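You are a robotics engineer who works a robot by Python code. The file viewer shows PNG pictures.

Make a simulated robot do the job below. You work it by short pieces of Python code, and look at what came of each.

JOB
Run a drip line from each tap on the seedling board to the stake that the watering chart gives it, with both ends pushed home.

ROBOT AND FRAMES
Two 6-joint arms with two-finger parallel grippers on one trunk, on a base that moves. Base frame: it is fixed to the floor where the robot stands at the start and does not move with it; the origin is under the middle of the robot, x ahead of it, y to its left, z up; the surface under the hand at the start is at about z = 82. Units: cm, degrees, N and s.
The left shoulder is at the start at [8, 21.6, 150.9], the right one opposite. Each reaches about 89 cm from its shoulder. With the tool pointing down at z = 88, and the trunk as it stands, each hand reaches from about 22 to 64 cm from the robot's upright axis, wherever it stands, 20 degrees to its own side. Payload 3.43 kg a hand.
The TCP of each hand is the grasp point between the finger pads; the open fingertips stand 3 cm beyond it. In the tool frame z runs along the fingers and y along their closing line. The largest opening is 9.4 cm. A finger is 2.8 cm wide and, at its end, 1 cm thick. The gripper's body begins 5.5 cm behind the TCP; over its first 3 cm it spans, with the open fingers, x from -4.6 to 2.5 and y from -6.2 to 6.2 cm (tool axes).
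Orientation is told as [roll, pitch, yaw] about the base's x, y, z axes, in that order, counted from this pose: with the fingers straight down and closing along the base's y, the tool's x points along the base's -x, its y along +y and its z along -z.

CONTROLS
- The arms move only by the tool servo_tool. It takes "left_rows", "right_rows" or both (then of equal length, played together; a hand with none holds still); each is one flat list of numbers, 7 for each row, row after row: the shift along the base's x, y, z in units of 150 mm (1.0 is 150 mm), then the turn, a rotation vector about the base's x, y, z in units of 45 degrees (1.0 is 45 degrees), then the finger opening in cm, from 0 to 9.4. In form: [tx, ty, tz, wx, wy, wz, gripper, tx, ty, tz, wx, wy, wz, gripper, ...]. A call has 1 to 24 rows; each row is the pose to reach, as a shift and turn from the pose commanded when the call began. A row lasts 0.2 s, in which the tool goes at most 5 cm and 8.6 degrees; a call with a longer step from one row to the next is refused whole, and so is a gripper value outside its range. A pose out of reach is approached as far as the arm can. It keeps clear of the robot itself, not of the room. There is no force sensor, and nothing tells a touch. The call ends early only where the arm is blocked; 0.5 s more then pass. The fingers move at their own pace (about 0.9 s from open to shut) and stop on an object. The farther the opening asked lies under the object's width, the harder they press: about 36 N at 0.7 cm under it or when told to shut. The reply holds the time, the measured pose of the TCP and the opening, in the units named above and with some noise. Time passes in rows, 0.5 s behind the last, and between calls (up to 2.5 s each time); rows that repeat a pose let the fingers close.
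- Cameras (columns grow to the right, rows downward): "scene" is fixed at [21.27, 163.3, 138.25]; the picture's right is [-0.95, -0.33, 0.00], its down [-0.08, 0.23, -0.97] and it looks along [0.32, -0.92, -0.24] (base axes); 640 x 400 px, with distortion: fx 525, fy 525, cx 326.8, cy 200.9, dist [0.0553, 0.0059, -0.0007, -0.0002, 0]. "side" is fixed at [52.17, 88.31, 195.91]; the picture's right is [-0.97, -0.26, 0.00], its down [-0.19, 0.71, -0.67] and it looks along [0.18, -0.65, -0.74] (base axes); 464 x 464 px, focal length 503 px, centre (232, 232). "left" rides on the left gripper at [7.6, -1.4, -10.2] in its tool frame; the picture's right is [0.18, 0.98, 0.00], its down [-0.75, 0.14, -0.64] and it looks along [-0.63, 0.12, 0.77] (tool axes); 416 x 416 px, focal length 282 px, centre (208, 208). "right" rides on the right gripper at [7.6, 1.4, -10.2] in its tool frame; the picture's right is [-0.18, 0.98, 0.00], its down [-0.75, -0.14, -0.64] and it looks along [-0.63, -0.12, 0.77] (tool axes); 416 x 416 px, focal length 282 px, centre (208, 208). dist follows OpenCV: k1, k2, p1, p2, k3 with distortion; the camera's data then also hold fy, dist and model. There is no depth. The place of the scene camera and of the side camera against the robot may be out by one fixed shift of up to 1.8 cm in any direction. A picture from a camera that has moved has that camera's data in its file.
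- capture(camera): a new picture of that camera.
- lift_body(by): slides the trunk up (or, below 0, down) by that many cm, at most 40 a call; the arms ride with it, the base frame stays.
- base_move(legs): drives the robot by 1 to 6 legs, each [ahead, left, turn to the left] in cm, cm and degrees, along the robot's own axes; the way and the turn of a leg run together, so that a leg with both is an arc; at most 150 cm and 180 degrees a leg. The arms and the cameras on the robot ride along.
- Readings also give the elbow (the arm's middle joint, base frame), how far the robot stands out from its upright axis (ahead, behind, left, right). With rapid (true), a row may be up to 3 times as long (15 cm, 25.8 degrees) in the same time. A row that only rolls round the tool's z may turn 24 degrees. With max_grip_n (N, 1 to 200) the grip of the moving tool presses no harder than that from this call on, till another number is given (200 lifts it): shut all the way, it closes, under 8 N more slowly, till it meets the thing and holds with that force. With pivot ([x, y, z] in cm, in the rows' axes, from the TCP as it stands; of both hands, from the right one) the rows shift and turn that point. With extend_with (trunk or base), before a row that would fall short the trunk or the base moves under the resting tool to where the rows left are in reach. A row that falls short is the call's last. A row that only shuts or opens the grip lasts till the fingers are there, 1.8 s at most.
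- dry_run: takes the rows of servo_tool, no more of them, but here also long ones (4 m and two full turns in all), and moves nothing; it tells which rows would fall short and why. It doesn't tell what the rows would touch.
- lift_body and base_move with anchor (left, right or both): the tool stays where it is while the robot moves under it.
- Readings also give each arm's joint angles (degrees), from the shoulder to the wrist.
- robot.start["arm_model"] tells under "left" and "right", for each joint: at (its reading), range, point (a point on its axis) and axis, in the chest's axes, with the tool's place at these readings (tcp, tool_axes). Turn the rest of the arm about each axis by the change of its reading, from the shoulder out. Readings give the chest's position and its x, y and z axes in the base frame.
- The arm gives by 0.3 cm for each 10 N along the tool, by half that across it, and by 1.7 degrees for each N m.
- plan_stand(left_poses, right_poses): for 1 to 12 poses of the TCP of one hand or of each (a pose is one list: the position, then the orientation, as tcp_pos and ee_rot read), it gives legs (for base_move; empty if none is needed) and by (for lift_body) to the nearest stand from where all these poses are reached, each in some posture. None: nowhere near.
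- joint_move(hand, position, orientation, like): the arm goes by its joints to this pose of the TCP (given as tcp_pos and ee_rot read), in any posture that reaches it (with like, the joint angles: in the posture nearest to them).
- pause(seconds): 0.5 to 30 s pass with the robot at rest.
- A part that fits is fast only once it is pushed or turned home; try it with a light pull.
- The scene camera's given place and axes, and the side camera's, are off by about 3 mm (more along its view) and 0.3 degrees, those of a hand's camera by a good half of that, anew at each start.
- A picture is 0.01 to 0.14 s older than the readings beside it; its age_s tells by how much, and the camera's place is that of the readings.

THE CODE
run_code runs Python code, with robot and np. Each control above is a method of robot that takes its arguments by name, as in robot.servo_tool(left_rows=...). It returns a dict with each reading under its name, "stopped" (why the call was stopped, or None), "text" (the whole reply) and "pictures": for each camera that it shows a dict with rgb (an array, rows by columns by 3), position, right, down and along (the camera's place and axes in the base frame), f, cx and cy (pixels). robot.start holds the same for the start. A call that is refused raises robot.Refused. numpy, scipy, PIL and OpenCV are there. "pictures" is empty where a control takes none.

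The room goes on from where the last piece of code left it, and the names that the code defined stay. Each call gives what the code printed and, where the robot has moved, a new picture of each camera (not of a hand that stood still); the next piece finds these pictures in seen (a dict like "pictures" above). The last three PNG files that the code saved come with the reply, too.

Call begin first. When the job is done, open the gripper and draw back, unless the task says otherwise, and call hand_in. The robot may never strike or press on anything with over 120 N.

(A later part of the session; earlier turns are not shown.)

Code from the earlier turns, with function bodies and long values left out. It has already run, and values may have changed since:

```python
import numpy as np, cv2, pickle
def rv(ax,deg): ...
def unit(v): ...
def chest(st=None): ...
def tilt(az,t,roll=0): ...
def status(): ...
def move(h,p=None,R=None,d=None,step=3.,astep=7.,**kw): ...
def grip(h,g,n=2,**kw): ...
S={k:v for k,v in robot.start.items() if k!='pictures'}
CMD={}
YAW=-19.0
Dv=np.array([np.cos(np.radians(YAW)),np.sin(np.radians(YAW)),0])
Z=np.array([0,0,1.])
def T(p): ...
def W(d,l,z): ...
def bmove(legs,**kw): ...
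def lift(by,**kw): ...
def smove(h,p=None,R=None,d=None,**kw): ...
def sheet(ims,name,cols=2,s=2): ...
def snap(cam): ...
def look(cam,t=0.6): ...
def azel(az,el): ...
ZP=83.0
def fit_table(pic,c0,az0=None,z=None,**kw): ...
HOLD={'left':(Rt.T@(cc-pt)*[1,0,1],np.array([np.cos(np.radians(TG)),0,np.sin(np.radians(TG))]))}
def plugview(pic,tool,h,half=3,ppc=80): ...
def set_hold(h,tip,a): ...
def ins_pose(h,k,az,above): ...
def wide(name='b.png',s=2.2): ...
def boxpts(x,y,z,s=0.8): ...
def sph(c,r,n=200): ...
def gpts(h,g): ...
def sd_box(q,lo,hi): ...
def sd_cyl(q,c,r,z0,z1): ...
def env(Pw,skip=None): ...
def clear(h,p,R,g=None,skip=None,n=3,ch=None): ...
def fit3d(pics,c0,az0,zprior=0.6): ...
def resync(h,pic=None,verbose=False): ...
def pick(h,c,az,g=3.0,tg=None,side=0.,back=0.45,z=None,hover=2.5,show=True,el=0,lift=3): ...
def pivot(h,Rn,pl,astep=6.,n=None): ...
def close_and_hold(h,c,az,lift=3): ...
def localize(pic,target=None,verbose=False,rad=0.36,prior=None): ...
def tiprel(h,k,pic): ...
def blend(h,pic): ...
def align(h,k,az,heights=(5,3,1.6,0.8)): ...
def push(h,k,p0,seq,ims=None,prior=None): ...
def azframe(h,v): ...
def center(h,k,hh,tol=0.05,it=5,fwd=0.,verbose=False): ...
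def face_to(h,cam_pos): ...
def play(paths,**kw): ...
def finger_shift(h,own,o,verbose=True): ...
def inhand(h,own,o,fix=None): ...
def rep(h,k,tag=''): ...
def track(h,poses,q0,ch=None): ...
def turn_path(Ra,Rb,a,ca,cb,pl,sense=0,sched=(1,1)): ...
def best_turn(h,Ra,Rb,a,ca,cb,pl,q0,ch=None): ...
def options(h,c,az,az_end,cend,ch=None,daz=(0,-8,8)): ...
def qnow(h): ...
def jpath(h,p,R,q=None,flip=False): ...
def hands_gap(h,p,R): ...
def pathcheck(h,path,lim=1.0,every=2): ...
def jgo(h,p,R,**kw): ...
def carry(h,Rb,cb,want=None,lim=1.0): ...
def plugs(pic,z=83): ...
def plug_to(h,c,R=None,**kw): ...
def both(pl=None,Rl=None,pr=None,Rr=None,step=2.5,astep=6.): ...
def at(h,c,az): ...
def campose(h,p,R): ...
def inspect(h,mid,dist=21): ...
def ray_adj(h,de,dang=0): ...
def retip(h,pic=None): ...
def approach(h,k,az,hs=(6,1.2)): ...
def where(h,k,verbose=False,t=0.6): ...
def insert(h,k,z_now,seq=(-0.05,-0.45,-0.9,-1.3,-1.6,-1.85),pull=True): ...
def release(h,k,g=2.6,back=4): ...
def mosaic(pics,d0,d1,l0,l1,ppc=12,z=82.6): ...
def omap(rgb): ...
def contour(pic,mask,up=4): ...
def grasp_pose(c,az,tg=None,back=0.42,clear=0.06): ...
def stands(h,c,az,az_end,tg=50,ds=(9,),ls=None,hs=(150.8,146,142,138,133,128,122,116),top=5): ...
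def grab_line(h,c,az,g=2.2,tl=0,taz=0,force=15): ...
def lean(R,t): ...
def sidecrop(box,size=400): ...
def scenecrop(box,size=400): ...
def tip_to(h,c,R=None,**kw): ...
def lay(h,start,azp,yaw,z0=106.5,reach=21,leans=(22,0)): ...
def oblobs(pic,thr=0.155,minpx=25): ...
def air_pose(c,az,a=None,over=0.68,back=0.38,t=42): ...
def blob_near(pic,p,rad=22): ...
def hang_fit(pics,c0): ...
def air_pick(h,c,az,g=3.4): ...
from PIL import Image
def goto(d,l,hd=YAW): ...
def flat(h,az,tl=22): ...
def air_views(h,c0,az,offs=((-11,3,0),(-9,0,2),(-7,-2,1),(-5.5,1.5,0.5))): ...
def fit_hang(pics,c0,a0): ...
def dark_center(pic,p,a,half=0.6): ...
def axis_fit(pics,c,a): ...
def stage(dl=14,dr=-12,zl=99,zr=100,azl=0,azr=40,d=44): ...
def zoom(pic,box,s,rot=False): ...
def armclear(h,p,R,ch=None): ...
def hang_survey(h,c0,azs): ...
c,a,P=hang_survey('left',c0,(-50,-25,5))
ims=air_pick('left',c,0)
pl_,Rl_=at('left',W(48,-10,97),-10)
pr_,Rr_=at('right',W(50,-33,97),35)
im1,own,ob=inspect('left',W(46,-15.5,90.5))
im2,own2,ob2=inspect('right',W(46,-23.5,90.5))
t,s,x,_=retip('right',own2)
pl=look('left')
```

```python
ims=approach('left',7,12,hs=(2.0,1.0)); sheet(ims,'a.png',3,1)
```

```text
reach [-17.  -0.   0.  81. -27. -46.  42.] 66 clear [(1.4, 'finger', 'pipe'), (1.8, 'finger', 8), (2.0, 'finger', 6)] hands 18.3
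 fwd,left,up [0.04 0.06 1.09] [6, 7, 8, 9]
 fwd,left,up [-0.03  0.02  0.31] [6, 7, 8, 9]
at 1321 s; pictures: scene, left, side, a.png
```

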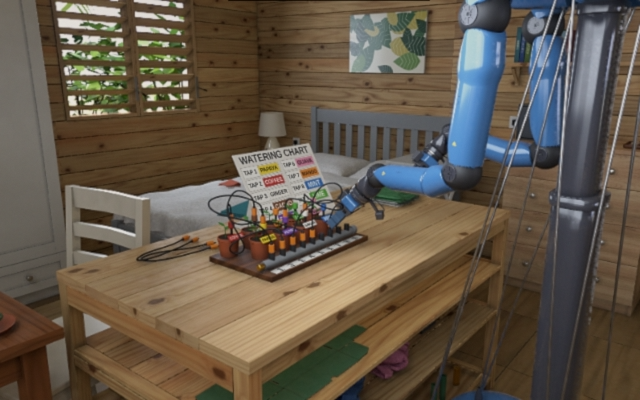

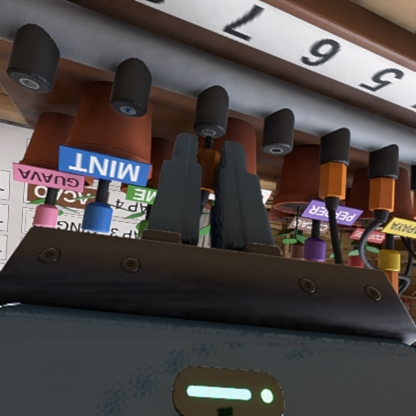

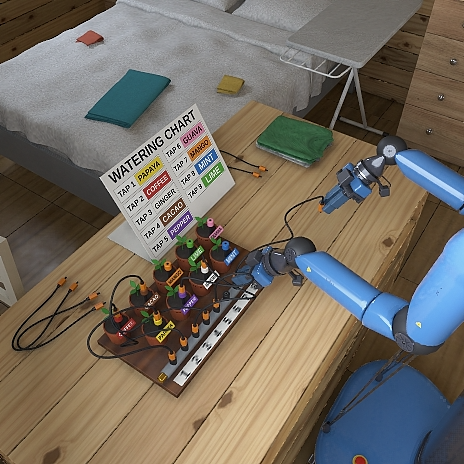

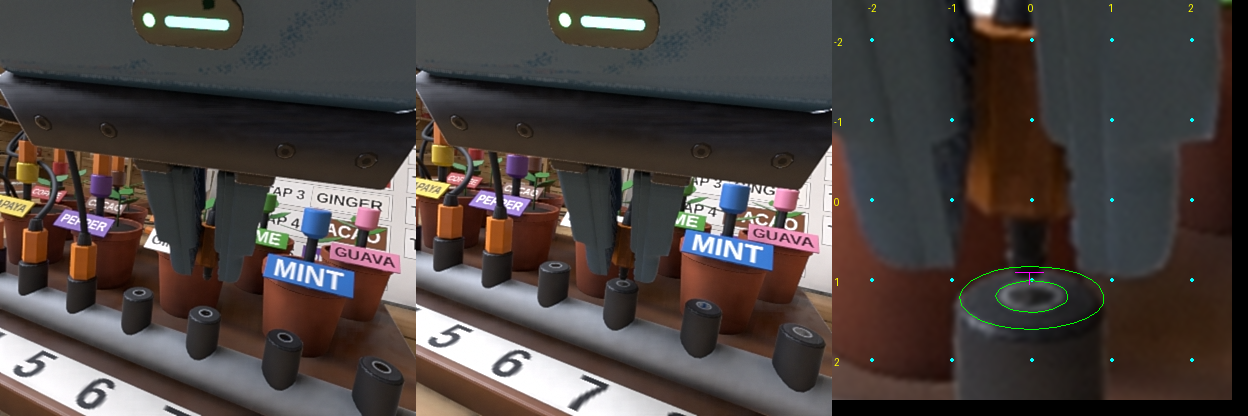

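```python
def nudge(h,fw=0,lf=0,up=0):
    f=unit(CMD[h][1][:,2]*[1,1,0]); move(h,d=f*fw+np.cross(Z,f)*lf+Z*up,step=.3)
nudge('left',0.02,-0.06)
ok,zc,ims=insert('left',7,0.31); print(ok,zc); sheet(ims,'a.png',6,1)
```

```text
-0.05 [ 0.   -0.03 -0.1 ] [6, 8, 9] ang 0.1 gap 1.25
-0.45 [ 0.   -0.03 -0.28] [6, 8, 9] ang 0.22 gap 1.25
-0.9 [ 0.02 -0.04 -0.44] [6, 8, 9] ang 0.51 gap 1.25
-1.3 [ 0.04 -0.05 -0.86] [6, 8, 9] ang 0.51 gap 1.25
-1.6 [ 0.04 -0.05 -0.97] [6, 8, 9] ang 0.91 gap 1.25
-1.85 [ 0.03 -0.04 -0.97] [6, 8, 9] ang 1.1 gap 1.25
pull [-0.01 -0.03 -0.78]
False -1.0
at 1331 s; pictures: scene, left, side, a.png
```

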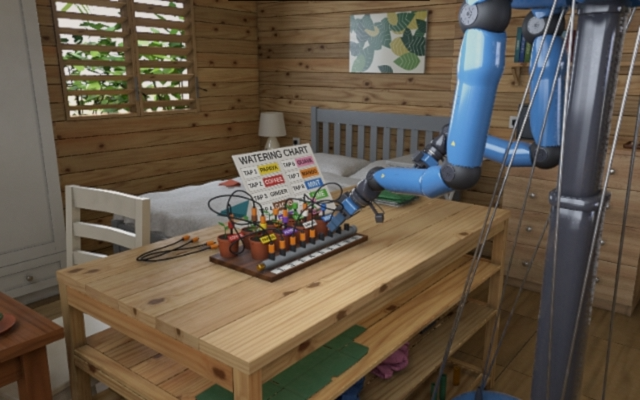

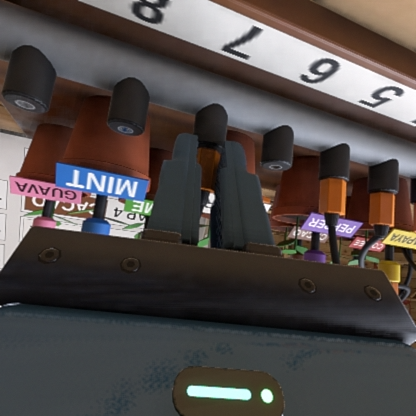

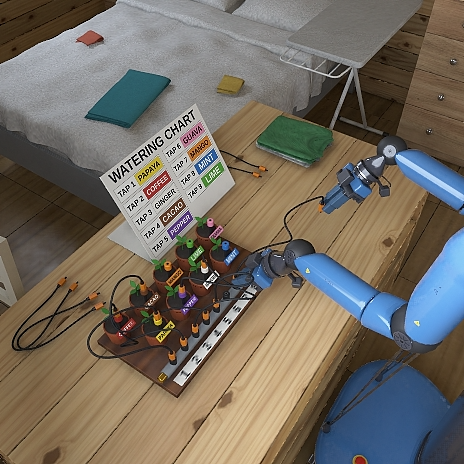

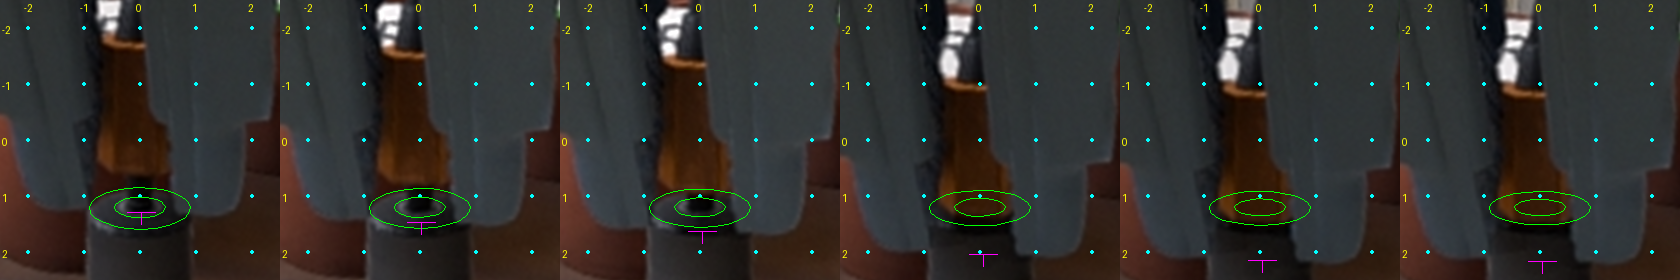

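```python
ims=[]
rep('left',7,'cmd -1.0')
move('left',d=-Z*0.85,step=.3); rep('left',7,'cmd -1.85')
move('left',d=-Z*0.2,step=.3); rep('left',7,'cmd -2.05')
move('left',d=Z*1.0,step=.3); rep('left',7,'cmd -1.05')
sheet(ims,'a.png',4,1)
```

```text
cmd -1.0 [ 0.   -0.03 -0.78] [6, 8, 9] ang 0.39 gap 1.25
cmd -1.85 [ 0.02 -0.04 -0.95] [6, 8, 9] ang 0.43 gap 1.25
cmd -2.05 [ 0.02 -0.04 -0.97] [6, 8, 9] ang 0.7 gap 1.25
cmd -1.05 [ 0.04 -0.05 -0.96] [6, 8, 9] ang 0.51 gap 1.25
at 1336 s; pictures: scene, side, a.png
```

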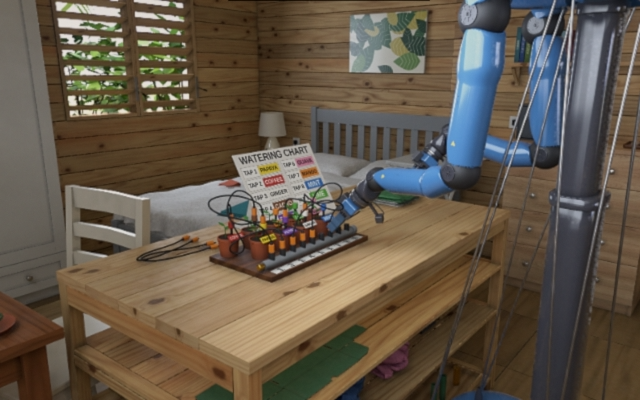

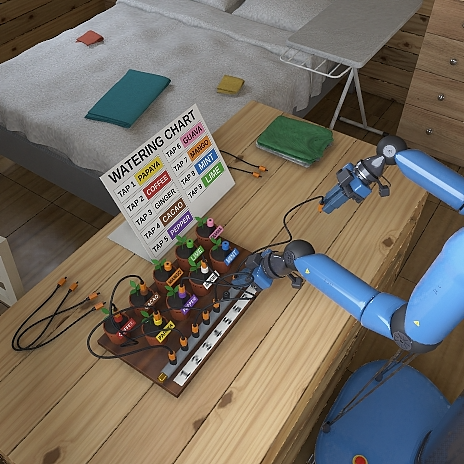

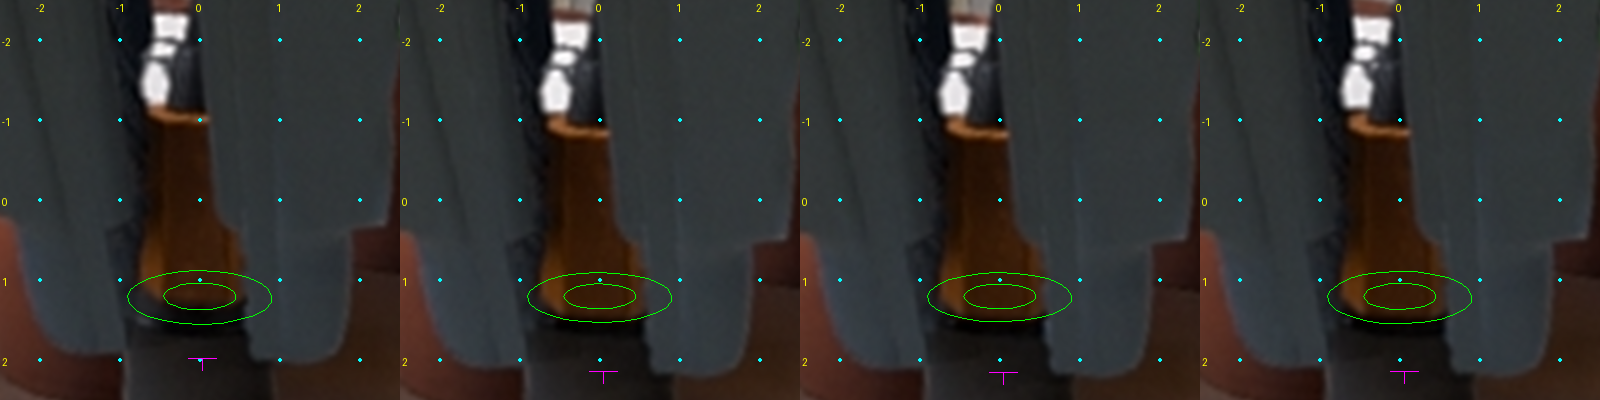

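```python
ims=[]
move('left',d=Z*0.15,step=.3); rep('left',7,'cmd -0.9')
move('left',d=-Z*0.9,step=.3); rep('left',7,'cmd -1.8')
move('left',d=Z*0.6,step=.3); rep('left',7,'cmd -1.2')
im=release('left',7)
smove('left',d=-azel(YAW+12,0)*9+Z*1,step=2)
sheet(ims+[im],'a.png',4,1); wide('w.png',2.4)
```

```text
cmd -0.9 [ 0.03 -0.04 -0.95] [6, 8, 9] ang 0.61 gap 1.25
cmd -1.8 [ 0.02 -0.03 -0.95] [6, 8, 9] ang 0.22 gap 1.25
cmd -1.2 [ 0.04 -0.05 -0.95] [6, 8, 9] ang 0.22 gap 1.25
at 1345 s; pictures: scene, left, side, a.png, w.png
```

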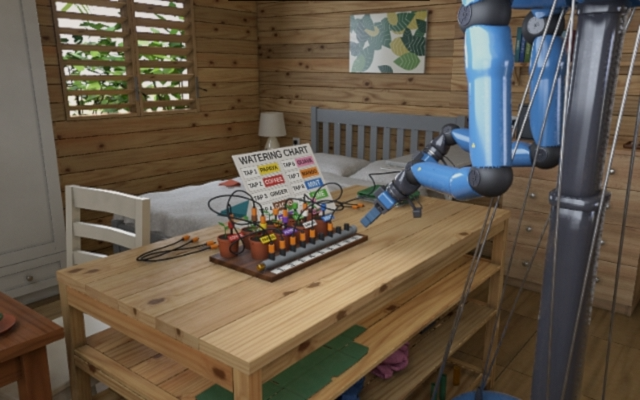

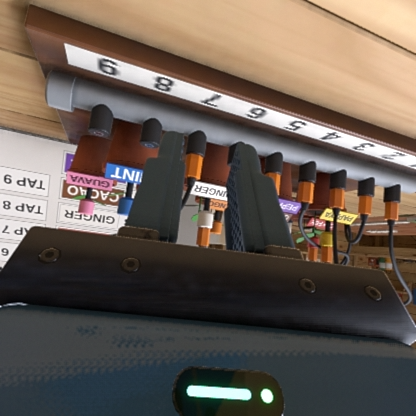

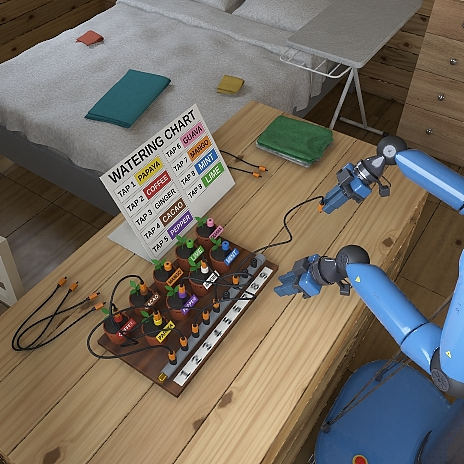

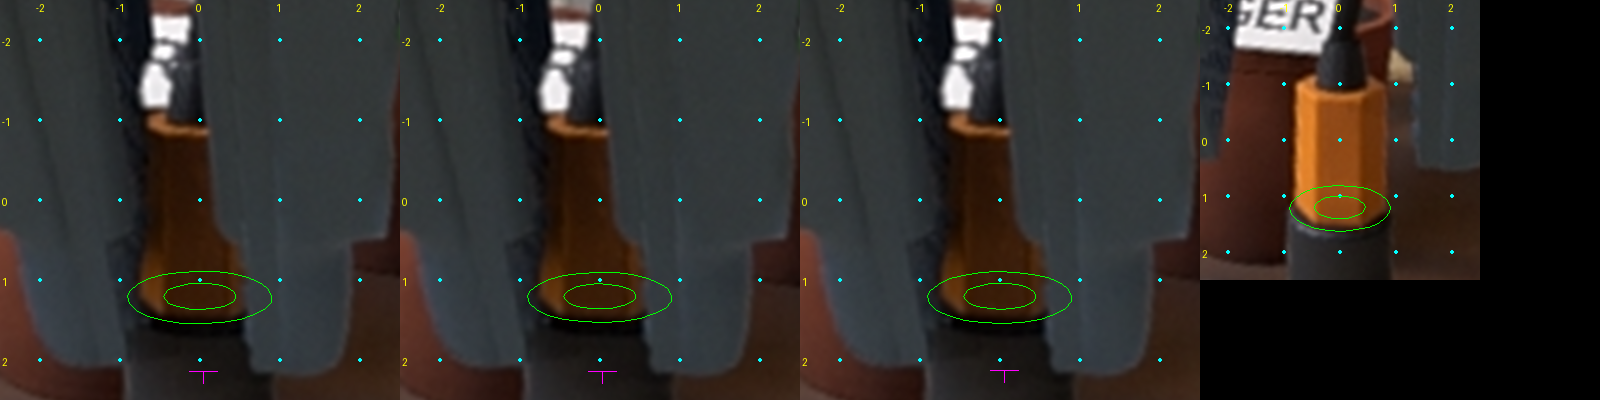

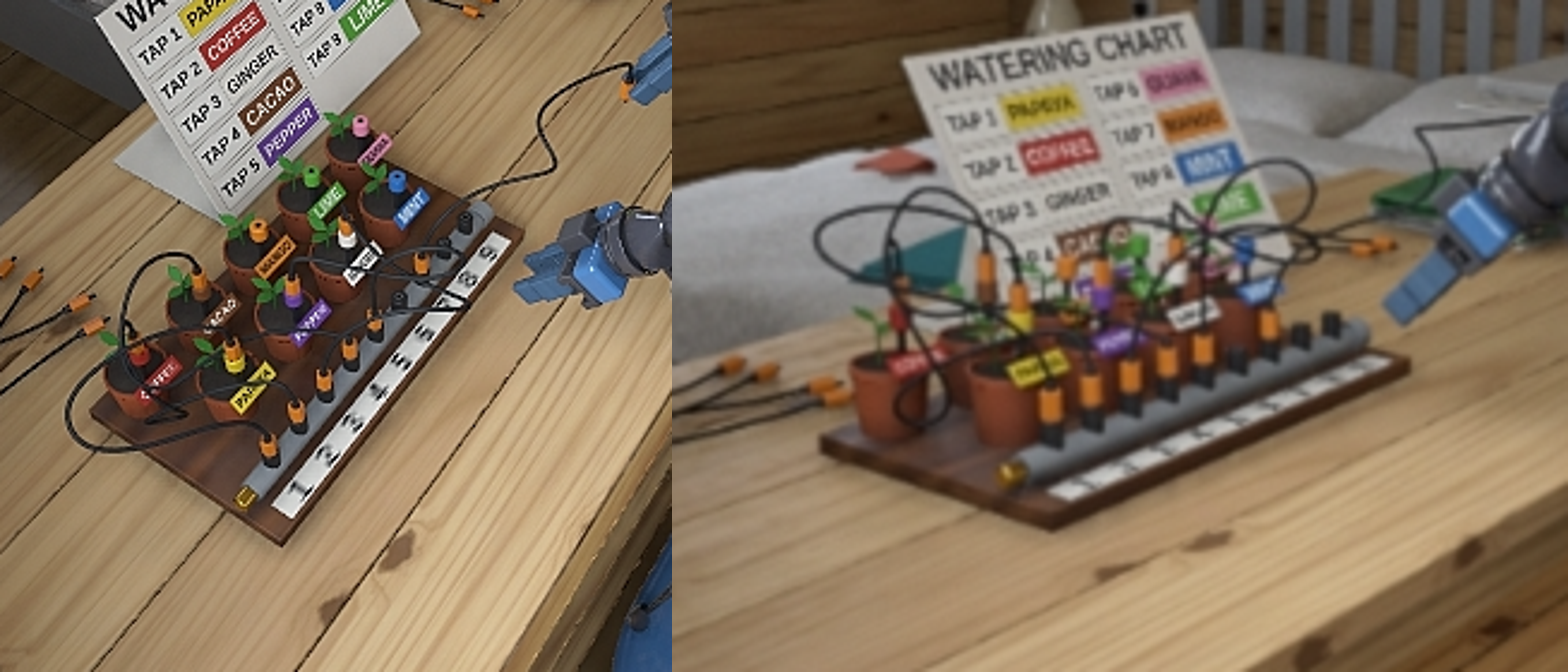

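```python
smove('left',W(52,26,104),tilt(YAW+10,42,0),step=2.5)
smove('left',W(56,30,118),tilt(YAW+10,50,0),step=2.5)
print(armclear('left',W(32,84,120),tilt(YAW+70,45,0)))
jgo('left',W(32,84,120),tilt(YAW+70,45,0))
both(None,None,*at('right',W(64,6,104),60))
bmove([[0,25,0]],anchor='right'); resync('left'); resync('right')
lift(-14,anchor='right'); resync('left'); resync('right'); status(); print(armclear('right',*ins_pose('right','mango',82,-2)))
wide('w.png',2.4)
```

```text
([72.0, 7.0, 0.0, 127.0, 2.0, -90.0, -2.0], 20, 'elbow', [19.0, 46.0, 115.0], 'wrist', [27.0, 70.0, 134.0], 'table', 29.3)
left path: clear (20.4, 'finger', 'pepper') hands 22.6 tip z min 114.9
base [21.95, 36.77, -18.9] [ 8.78 41.91  0.  ]
left [ 65.77  92.66 110.48] [  0.4 -44.8  50.4] gap 2.64 q [ 72.4   7.5   0.  127.3   1.6 -90.   -2. ] err [-0.01  0.05  0.03] 0.05
right [ 60.48 -16.83 105.55] [  0.  -41.6  40.9] gap 1.42 q [  36.    24.7    0.    92.9   46.3 -114.1  -74.9] err [ 0.03 -0.    0.06] 0.03
chest [21.92, 36.72, 140.77] base [21.95, 36.77, -18.9] t 1366.2
([-4.0, 58.0, 0.0, 14.0, 44.0, -69.0, -93.0], -1, 'elbow', [49.0, 23.0, 125.0], 'wrist', [78.0, 25.0, 111.0], 'guava', 12.4)
at 1366 s; pictures: scene, right, left, side, w.png
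```

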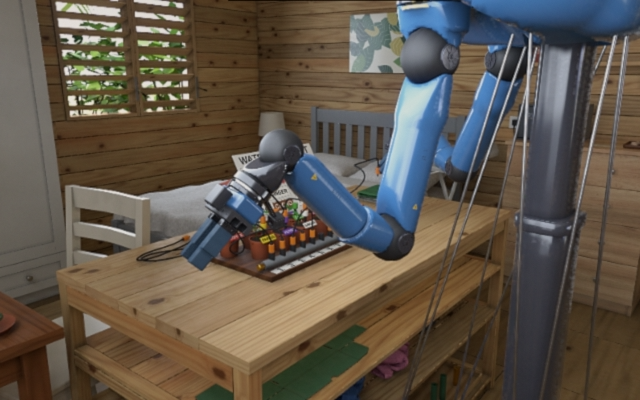

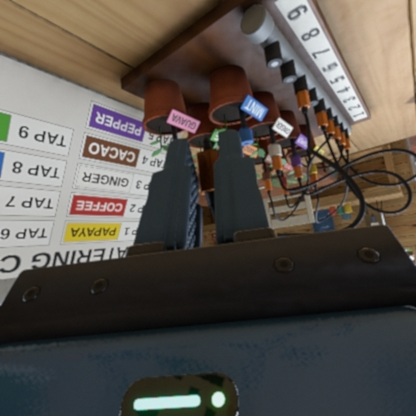

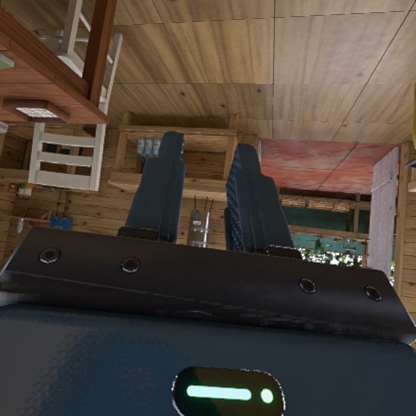

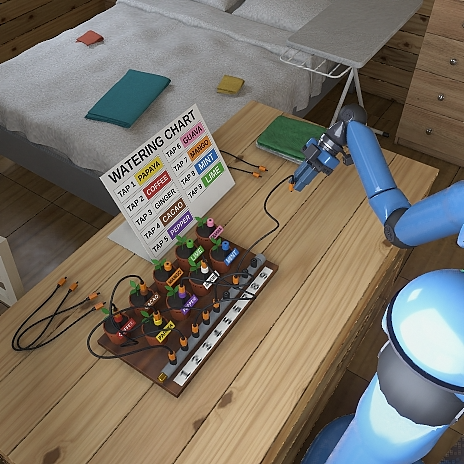

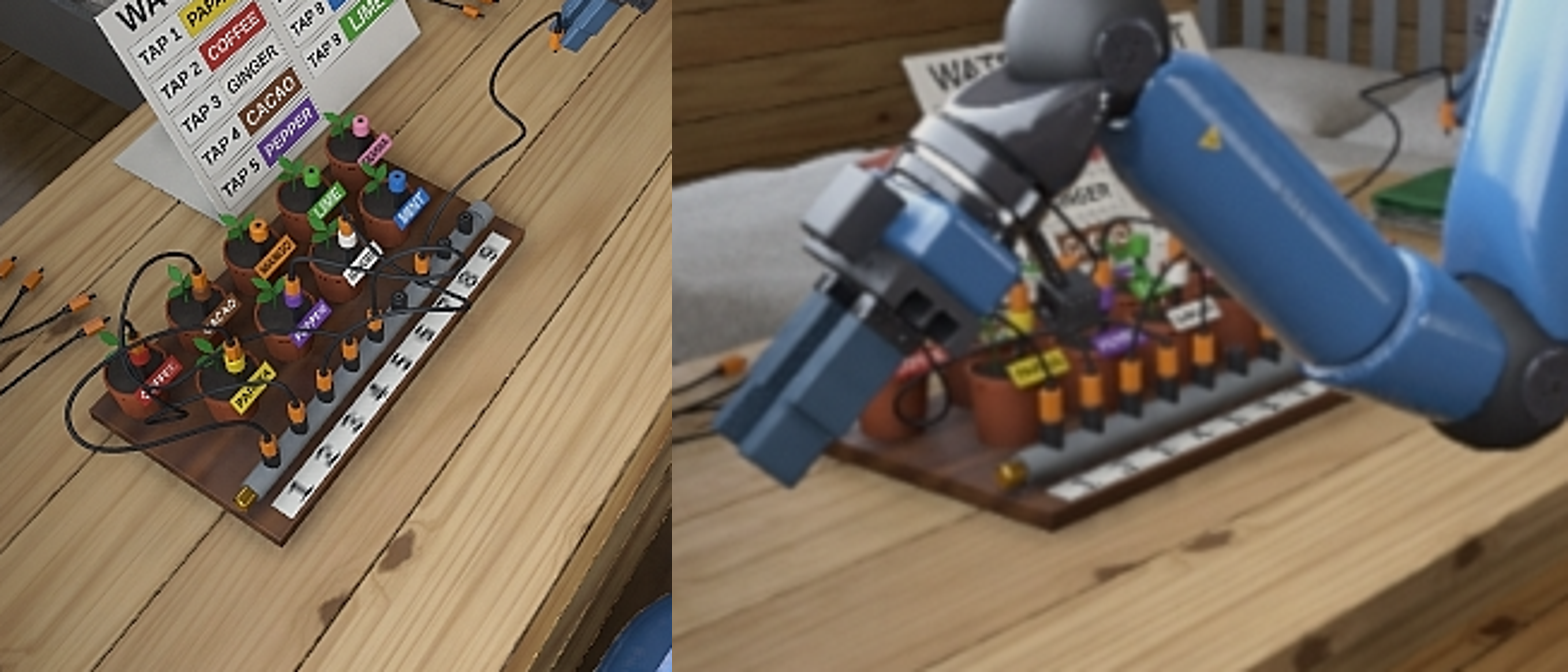

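```python
both(None,None,*at('right',W(76,21,103.5),70))
lift(-6,anchor='right'); resync('left'); resync('right'); print(armclear('right',*ins_pose('right','mango',82,-2)))
im0=sidecrop((150,150,330,330),500)
both(None,None,*at('right',W(80,33,102.5),80)); look('right')
im1=sidecrop((150,150,330,330),500)
sheet([im0,im1],'a.png',2,1)
```

```text
([-4.0, 49.0, 0.0, 43.0, 41.0, -84.0, -79.0], 28, 'elbow', [47.0, 22.0, 114.0], 'wrist', [78.0, 25.0, 111.0], 'mint', 12.3)
at 1374 s; pictures: scene, right, left, side, a.png
```

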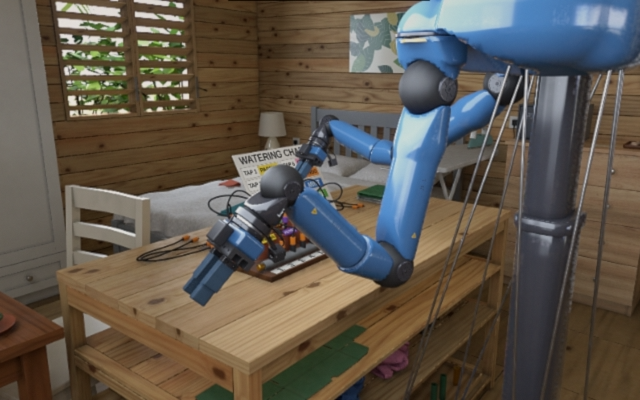

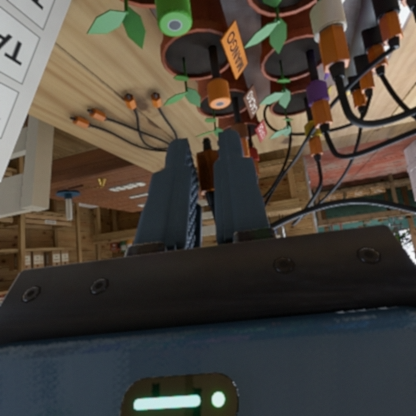

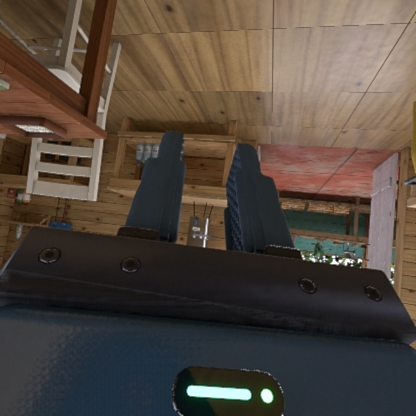

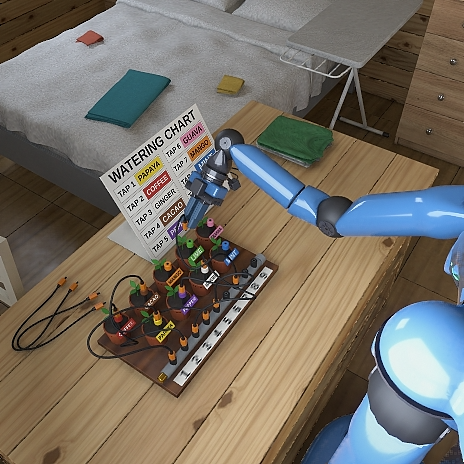

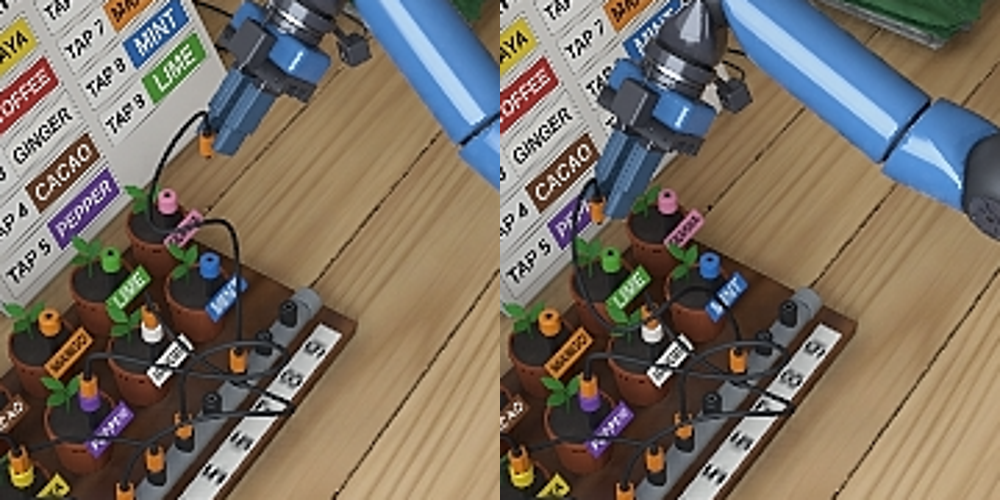

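```python
ims=approach('right','mango',82,hs=(4.0,1.0)); sheet(ims,'a.png',3,1)
```

```text
reach [ -4.  49.   0.  43.  41. -84. -80.] 28 clear [(1.8, 'finger', 'pot mango'), (3.0, 'body', 'ginger'), (3.6, 'cam', 'guava')] hands 44.8
 fwd,left,up [0.07 0.07 1.03] ['mango']
 fwd,left,up [-0.05  0.08  0.42] ['mango']
 fwd,left,up [-0.03  0.04  0.34] ['mango']
 fwd,left,up [0.01 0.02 0.38] ['mango']
at 1381 s; pictures: scene, right, side, a.png
```

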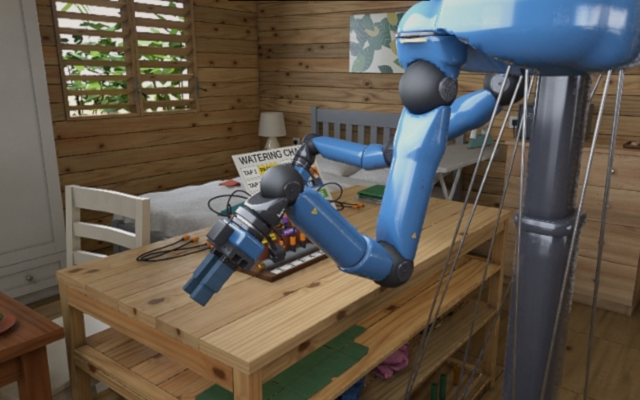

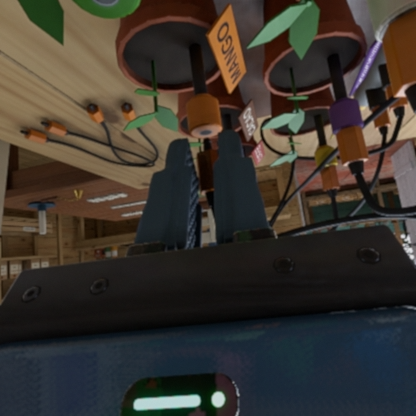

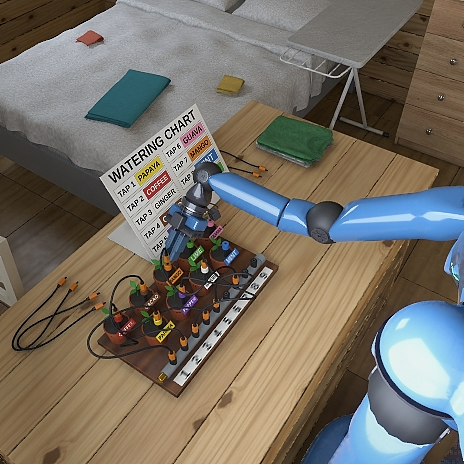

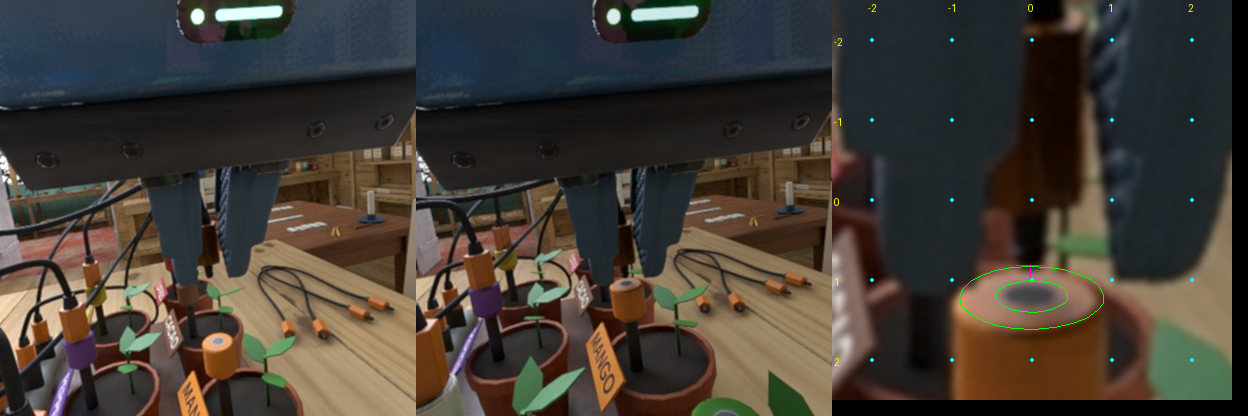

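```python
def insert2(h,k,z_now):
    ok,zc,ims=insert(h,k,z_now,pull=False)
    if zc>0: return False,zc,ims
    out=[]
    for z in (-0.85,-1.8,-1.15):
        move(h,d=Z*(z-zc),step=.35); zc=z; rel,pic,obs=where(h,k); out.append(rel[2]); print('try',z,azframe(h,rel))
    return ok and out[-1]<-0.88,zc,ims
nudge('right',-0.03,0.0)
ok,zc,ims=insert2('right','mango',0.38); print(ok,zc); sheet(ims,'a.png',6,1)
```

```text
-0.05 [-0.03 -0.03 -0.03] ['lime'] ang 0.36 gap 1.36
-0.45 [-0.03 -0.03 -0.27] ['lime'] ang 0.45 gap 1.36
-0.9 [ 0.02 -0.06 -0.49] ['lime'] ang 0.69 gap 1.36
-1.3 [ 0.01 -0.04 -0.84] ['lime'] ang 0.78 gap 1.36
-1.6 [ 0.04 -0.06 -0.99] ['lime'] ang 1.03 gap 1.36
-1.85 [ 0.16 -0.1  -1.07] ['lime'] ang 1.23 gap 1.35
try -0.85 [ 0.04 -0.05 -0.98]
try -1.8 [ 0.09 -0.06 -1.  ]
try -1.15 [ 0.07 -0.03 -0.96]
True -1.15
at 1393 s; pictures: scene, right, side, a.png
```

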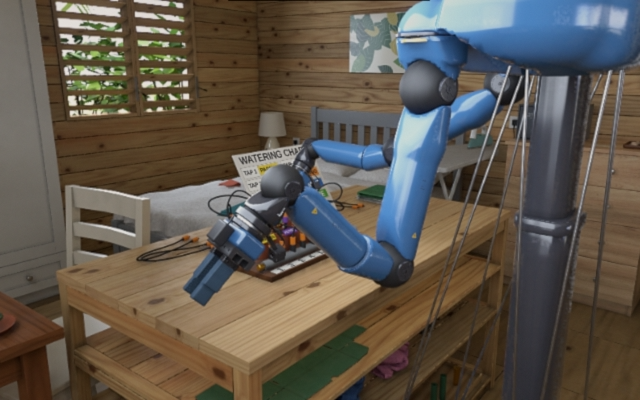

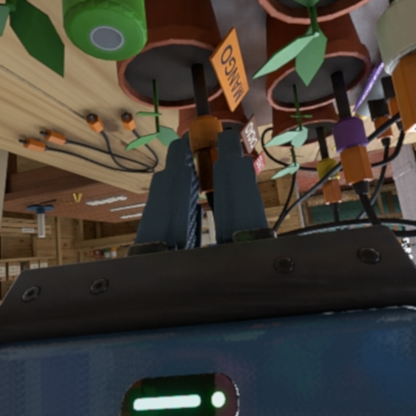

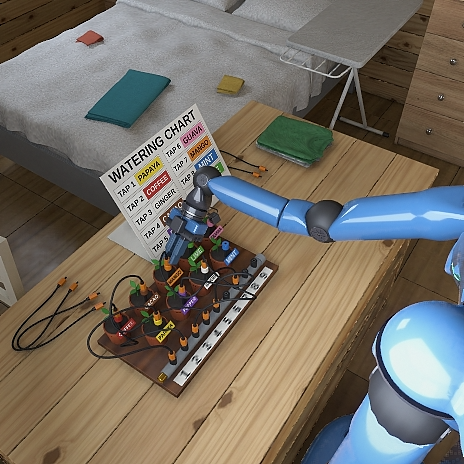

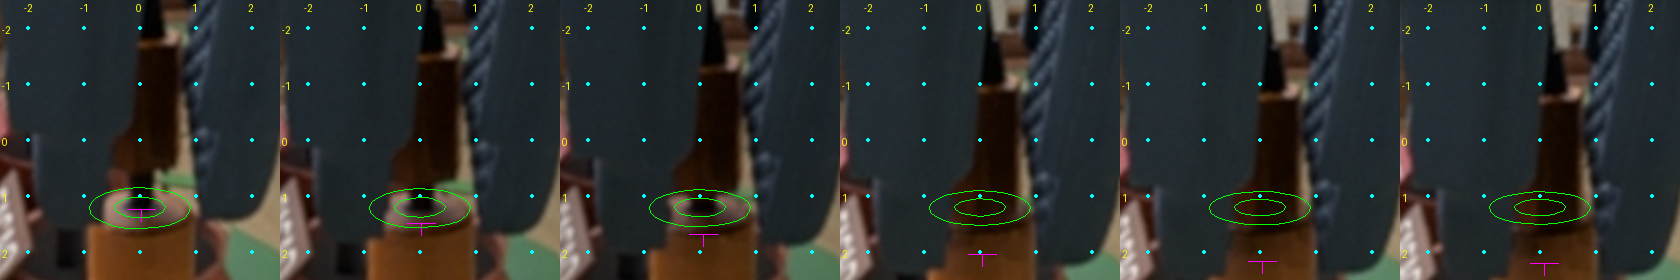

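```python
im=release('right','mango')
smove('right',d=-azel(YAW+82,0)*8+Z*3,step=2); pr1=look('right')
lift(14); resync('left'); resync('right')
pr=snap('right')
sheet([Image.fromarray(pr1['rgb']).rotate(180).resize((624,624),Image.BICUBIC),im],'a.png',2,1); sidecrop((60,190,300,400),900).save('b.png')
```

```text
at 1402 s; pictures: scene, right, left, side, a.png, b.png
```

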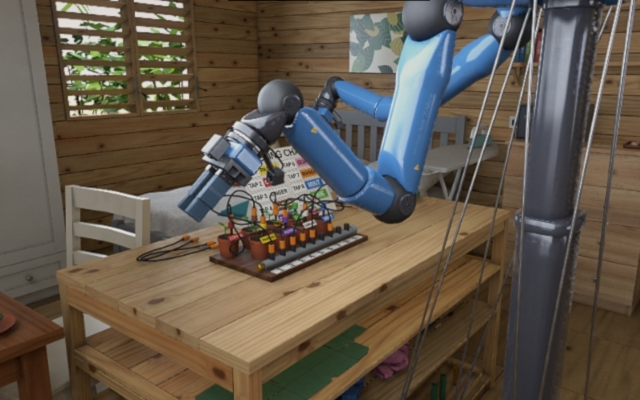

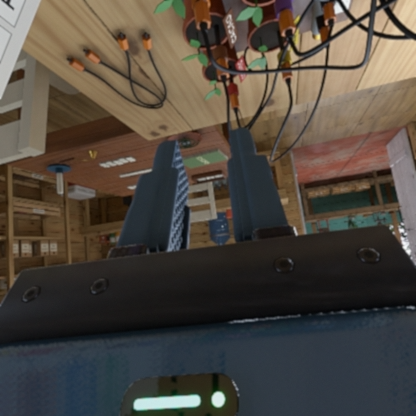

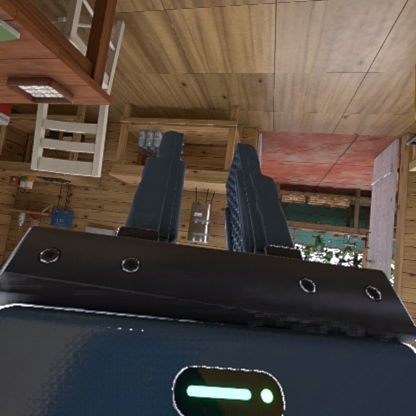

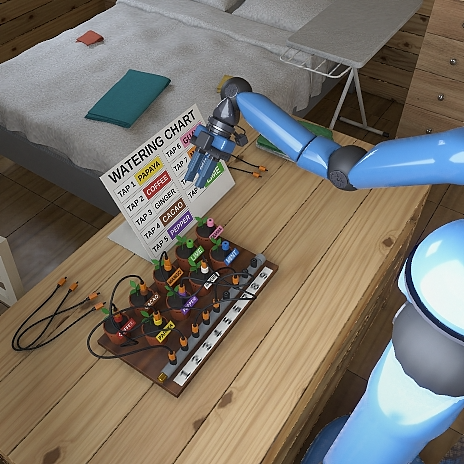

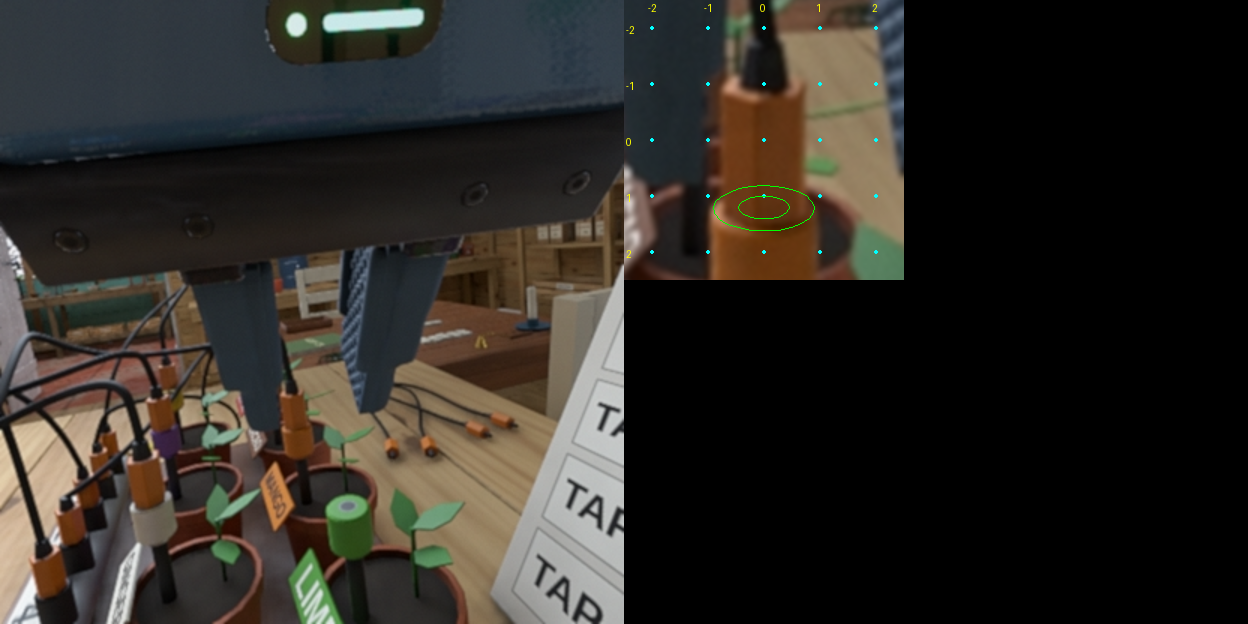

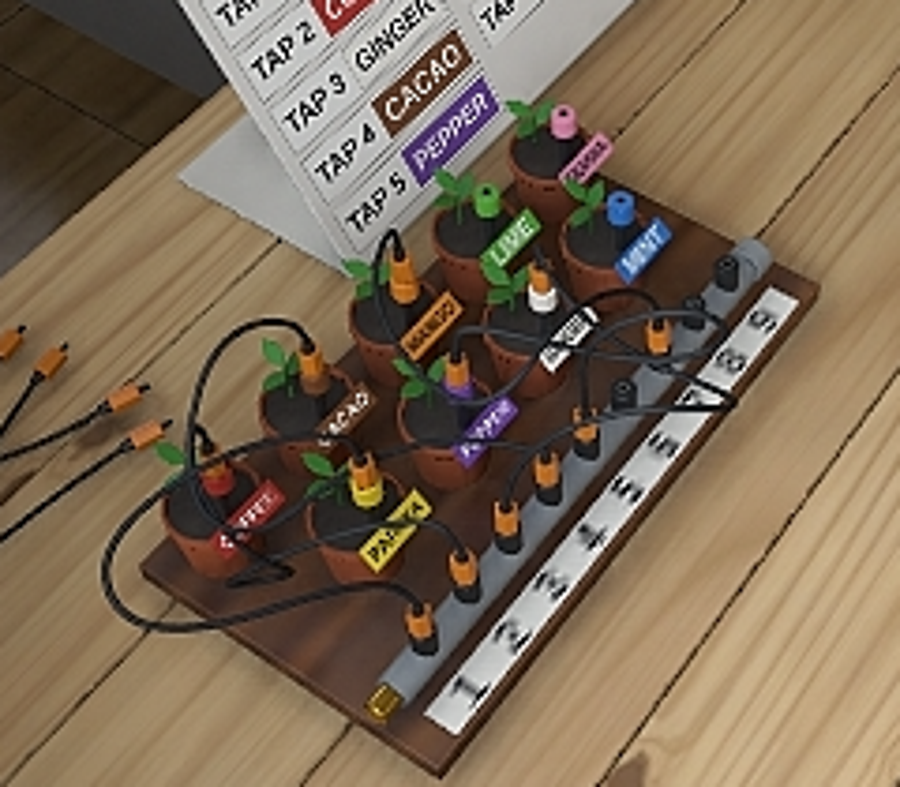

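```python
smove('right',W(68,18,118),tilt(YAW+40,50,0),step=2.5)
b=T(np.r_[S['robot x, y, heading'][:2],0])
smove('left',W(b[0]+19,b[1]+69,124),tilt(YAW+75,52,0),step=2.5)
goto(9,-23)
c9=W(86,-13.5,ZP); ch=(W(9,-23,120),rv(Z,YAW))
for c in (c9,W(86,-17.5,ZP)):
    p,R=grasp_pose(c,YAW); print(armclear('right',p,R,ch),clear('right',p,R,3.0,ch=ch))
p,R=grasp_pose(c9,YAW); ph=p+Z*12-Dv*6; print(armclear('right',ph,R,ch)); dz=chest()[0][2]-120
jgo('right',ph+Z*dz,R); status()
```

```text
base [0.21, -25.43, -19.1] [  8.48 -23.98   0.  ]
([-31.0, 45.0, 0.0, 54.0, -28.0, -57.0, -143.0], 29, 'elbow', [41.0, -30.0, 97.0], 'wrist', [68.0, -14.0, 99.0], 'table', 7.3) [(3.1, 'body', 'table'), (4.7, 'body', 'cloth'), (6.8, 'finger', 'cloth')]
([-28.0, 41.0, 0.0, 62.0, -25.0, -59.0, -148.0], 24, 'elbow', [40.0, -32.0, 95.0], 'wrist', [68.0, -18.0, 99.0], 'table', 5.3) [(0.8, 'body', 'cloth'), (2.8, 'finger', 'cloth'), (3.1, 'body', 'table')]
([-34.0, 42.0, 0.0, 83.0, -26.0, -81.0, -152.0], 20, 'elbow', [39.0, -29.0, 95.0], 'wrist', [62.0, -14.0, 111.0], 'table', 5.8)
right path: clear (26.9, 'finger', 'cloth') hands 31.0 tip z min 114.4
left [ 40.8   33.49 123.93] [  0.2 -51.7  55.9] gap 2.64 q [ 78.2  10.4   0.  132.    2.3 -90.6  -2. ] err [ 0.13  0.12 -0.07] 0.17
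right [ 69.53 -38.16 125.96] [  0.6  49.9 161.5] gap 2.54 q [ -35.2   43.1    0.    80.4  -26.8  -80.5 -151.1] err [ 0.    0.06 -0.02] 0.4
chest [0.49, -25.54, 148.62] base [0.22, -25.38, -19.1] t 1415.8
at 1416 s; pictures: scene, right, left, side
```

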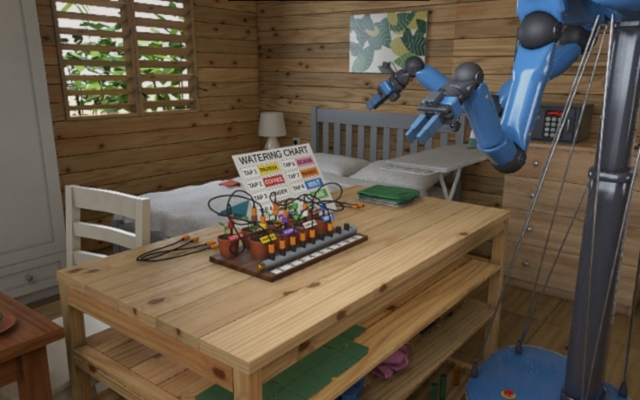

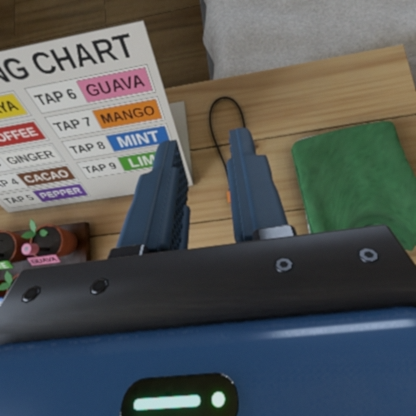

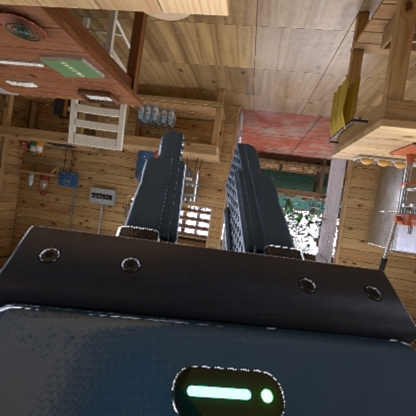

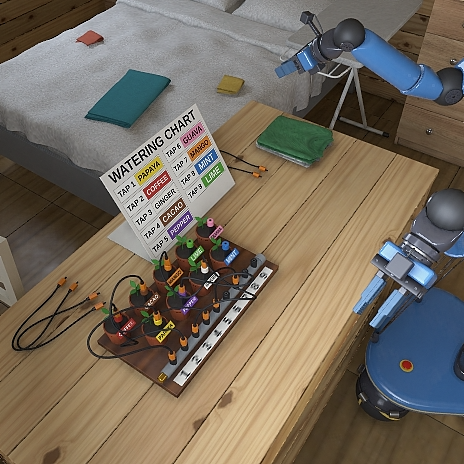

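```python
lift(-27); resync('left'); grip('right',3.4,n=1,max_grip_n=200); pr=resync('right'); status(); print(plugs(pr))
c9,a9,_,_=fit_table(pr,W(86,-13.4,ZP),YAW); print(T(c9),a9-YAW); p,R=grasp_pose(c9,a9); print(armclear('right',p,R),clear('right',p,R,3.0))
```

```text
left [40.72 33.39 96.9 ] [  0.2 -51.7  55.9] gap 2.64 q [ 78.2  10.2   0.  131.8   2.3 -90.3  -2. ] err [-0.03 -0.07  0.04] 0.08
right [ 69.55 -38.19  99.  ] [  0.5  49.9 161.4] gap 3.38 q [ -35.2   42.9    0.    80.4  -26.7  -80.3 -151. ] err [0.01 0.01 0.06] 0.05
chest [0.45, -25.54, 121.85] base [0.22, -25.39, -19.1] t 1421.3
[([86.9, -13.5, 83.0], 363)]
[ 86.87 -13.55  83.  ] -0.6156245888823833
([-32.0, 49.0, 0.0, 43.0, -31.0, -51.0, -137.0], 28, 'elbow', [42.0, -30.0, 101.0], 'wrist', [69.0, -13.0, 99.0], 'cloth', 10.4) [(3.1, 'body', 'table'), (4.8, 'body', 'cloth'), (6.8, 'finger', 'cloth')]
at 1421 s; pictures: scene, right, left, side
```

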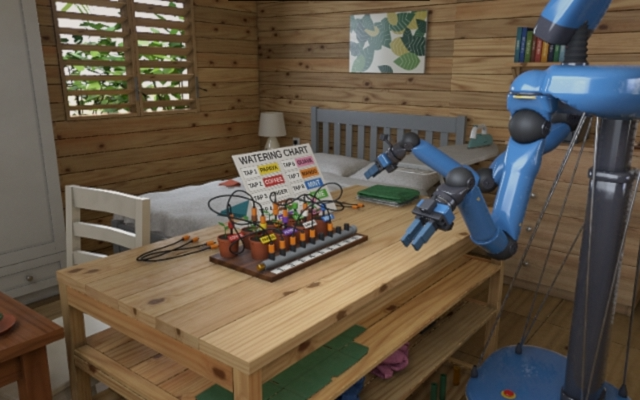

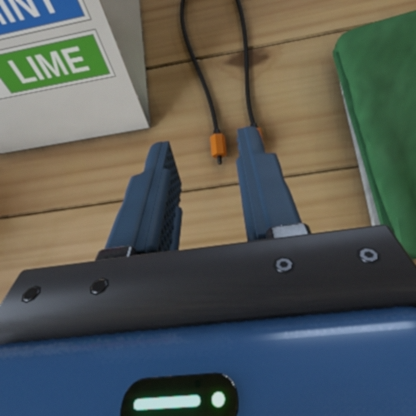

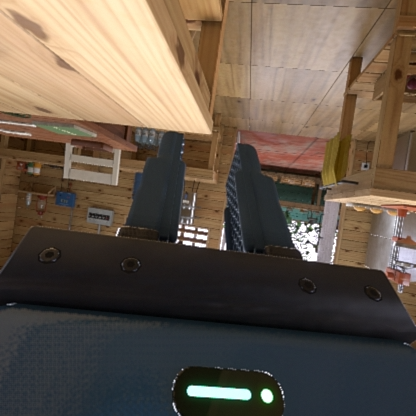

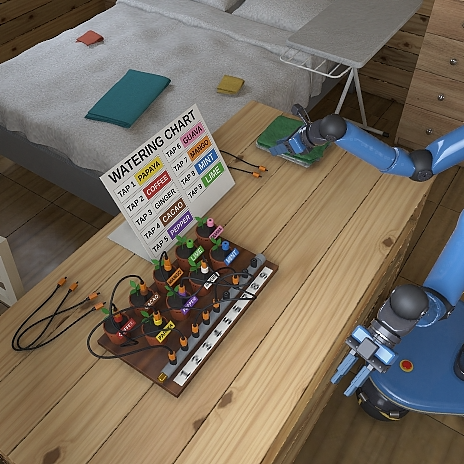

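```python
smove('right',p+Z*7,R,step=2); resync('right')
ims=pick('right',c9,a9,back=0.15)
```

```text
hover fit [ 86.77 -13.57  83.  ] -1.9
clear [(3.1, 'body', 'table'), (4.9, 'body', 'cloth'), (6.9, 'finger', 'cloth')]
down err [ 0.03 -0.19 -0.06] -0.09 -1.1
gap 1.25 1.25 tip found [-0.02  0.4 ] 0.55
hold (array([-0.62,  0.02,  3.03]), array([0.64, 0.  , 0.77]))
at 1433 s; pictures: scene, right, side, a.png
```

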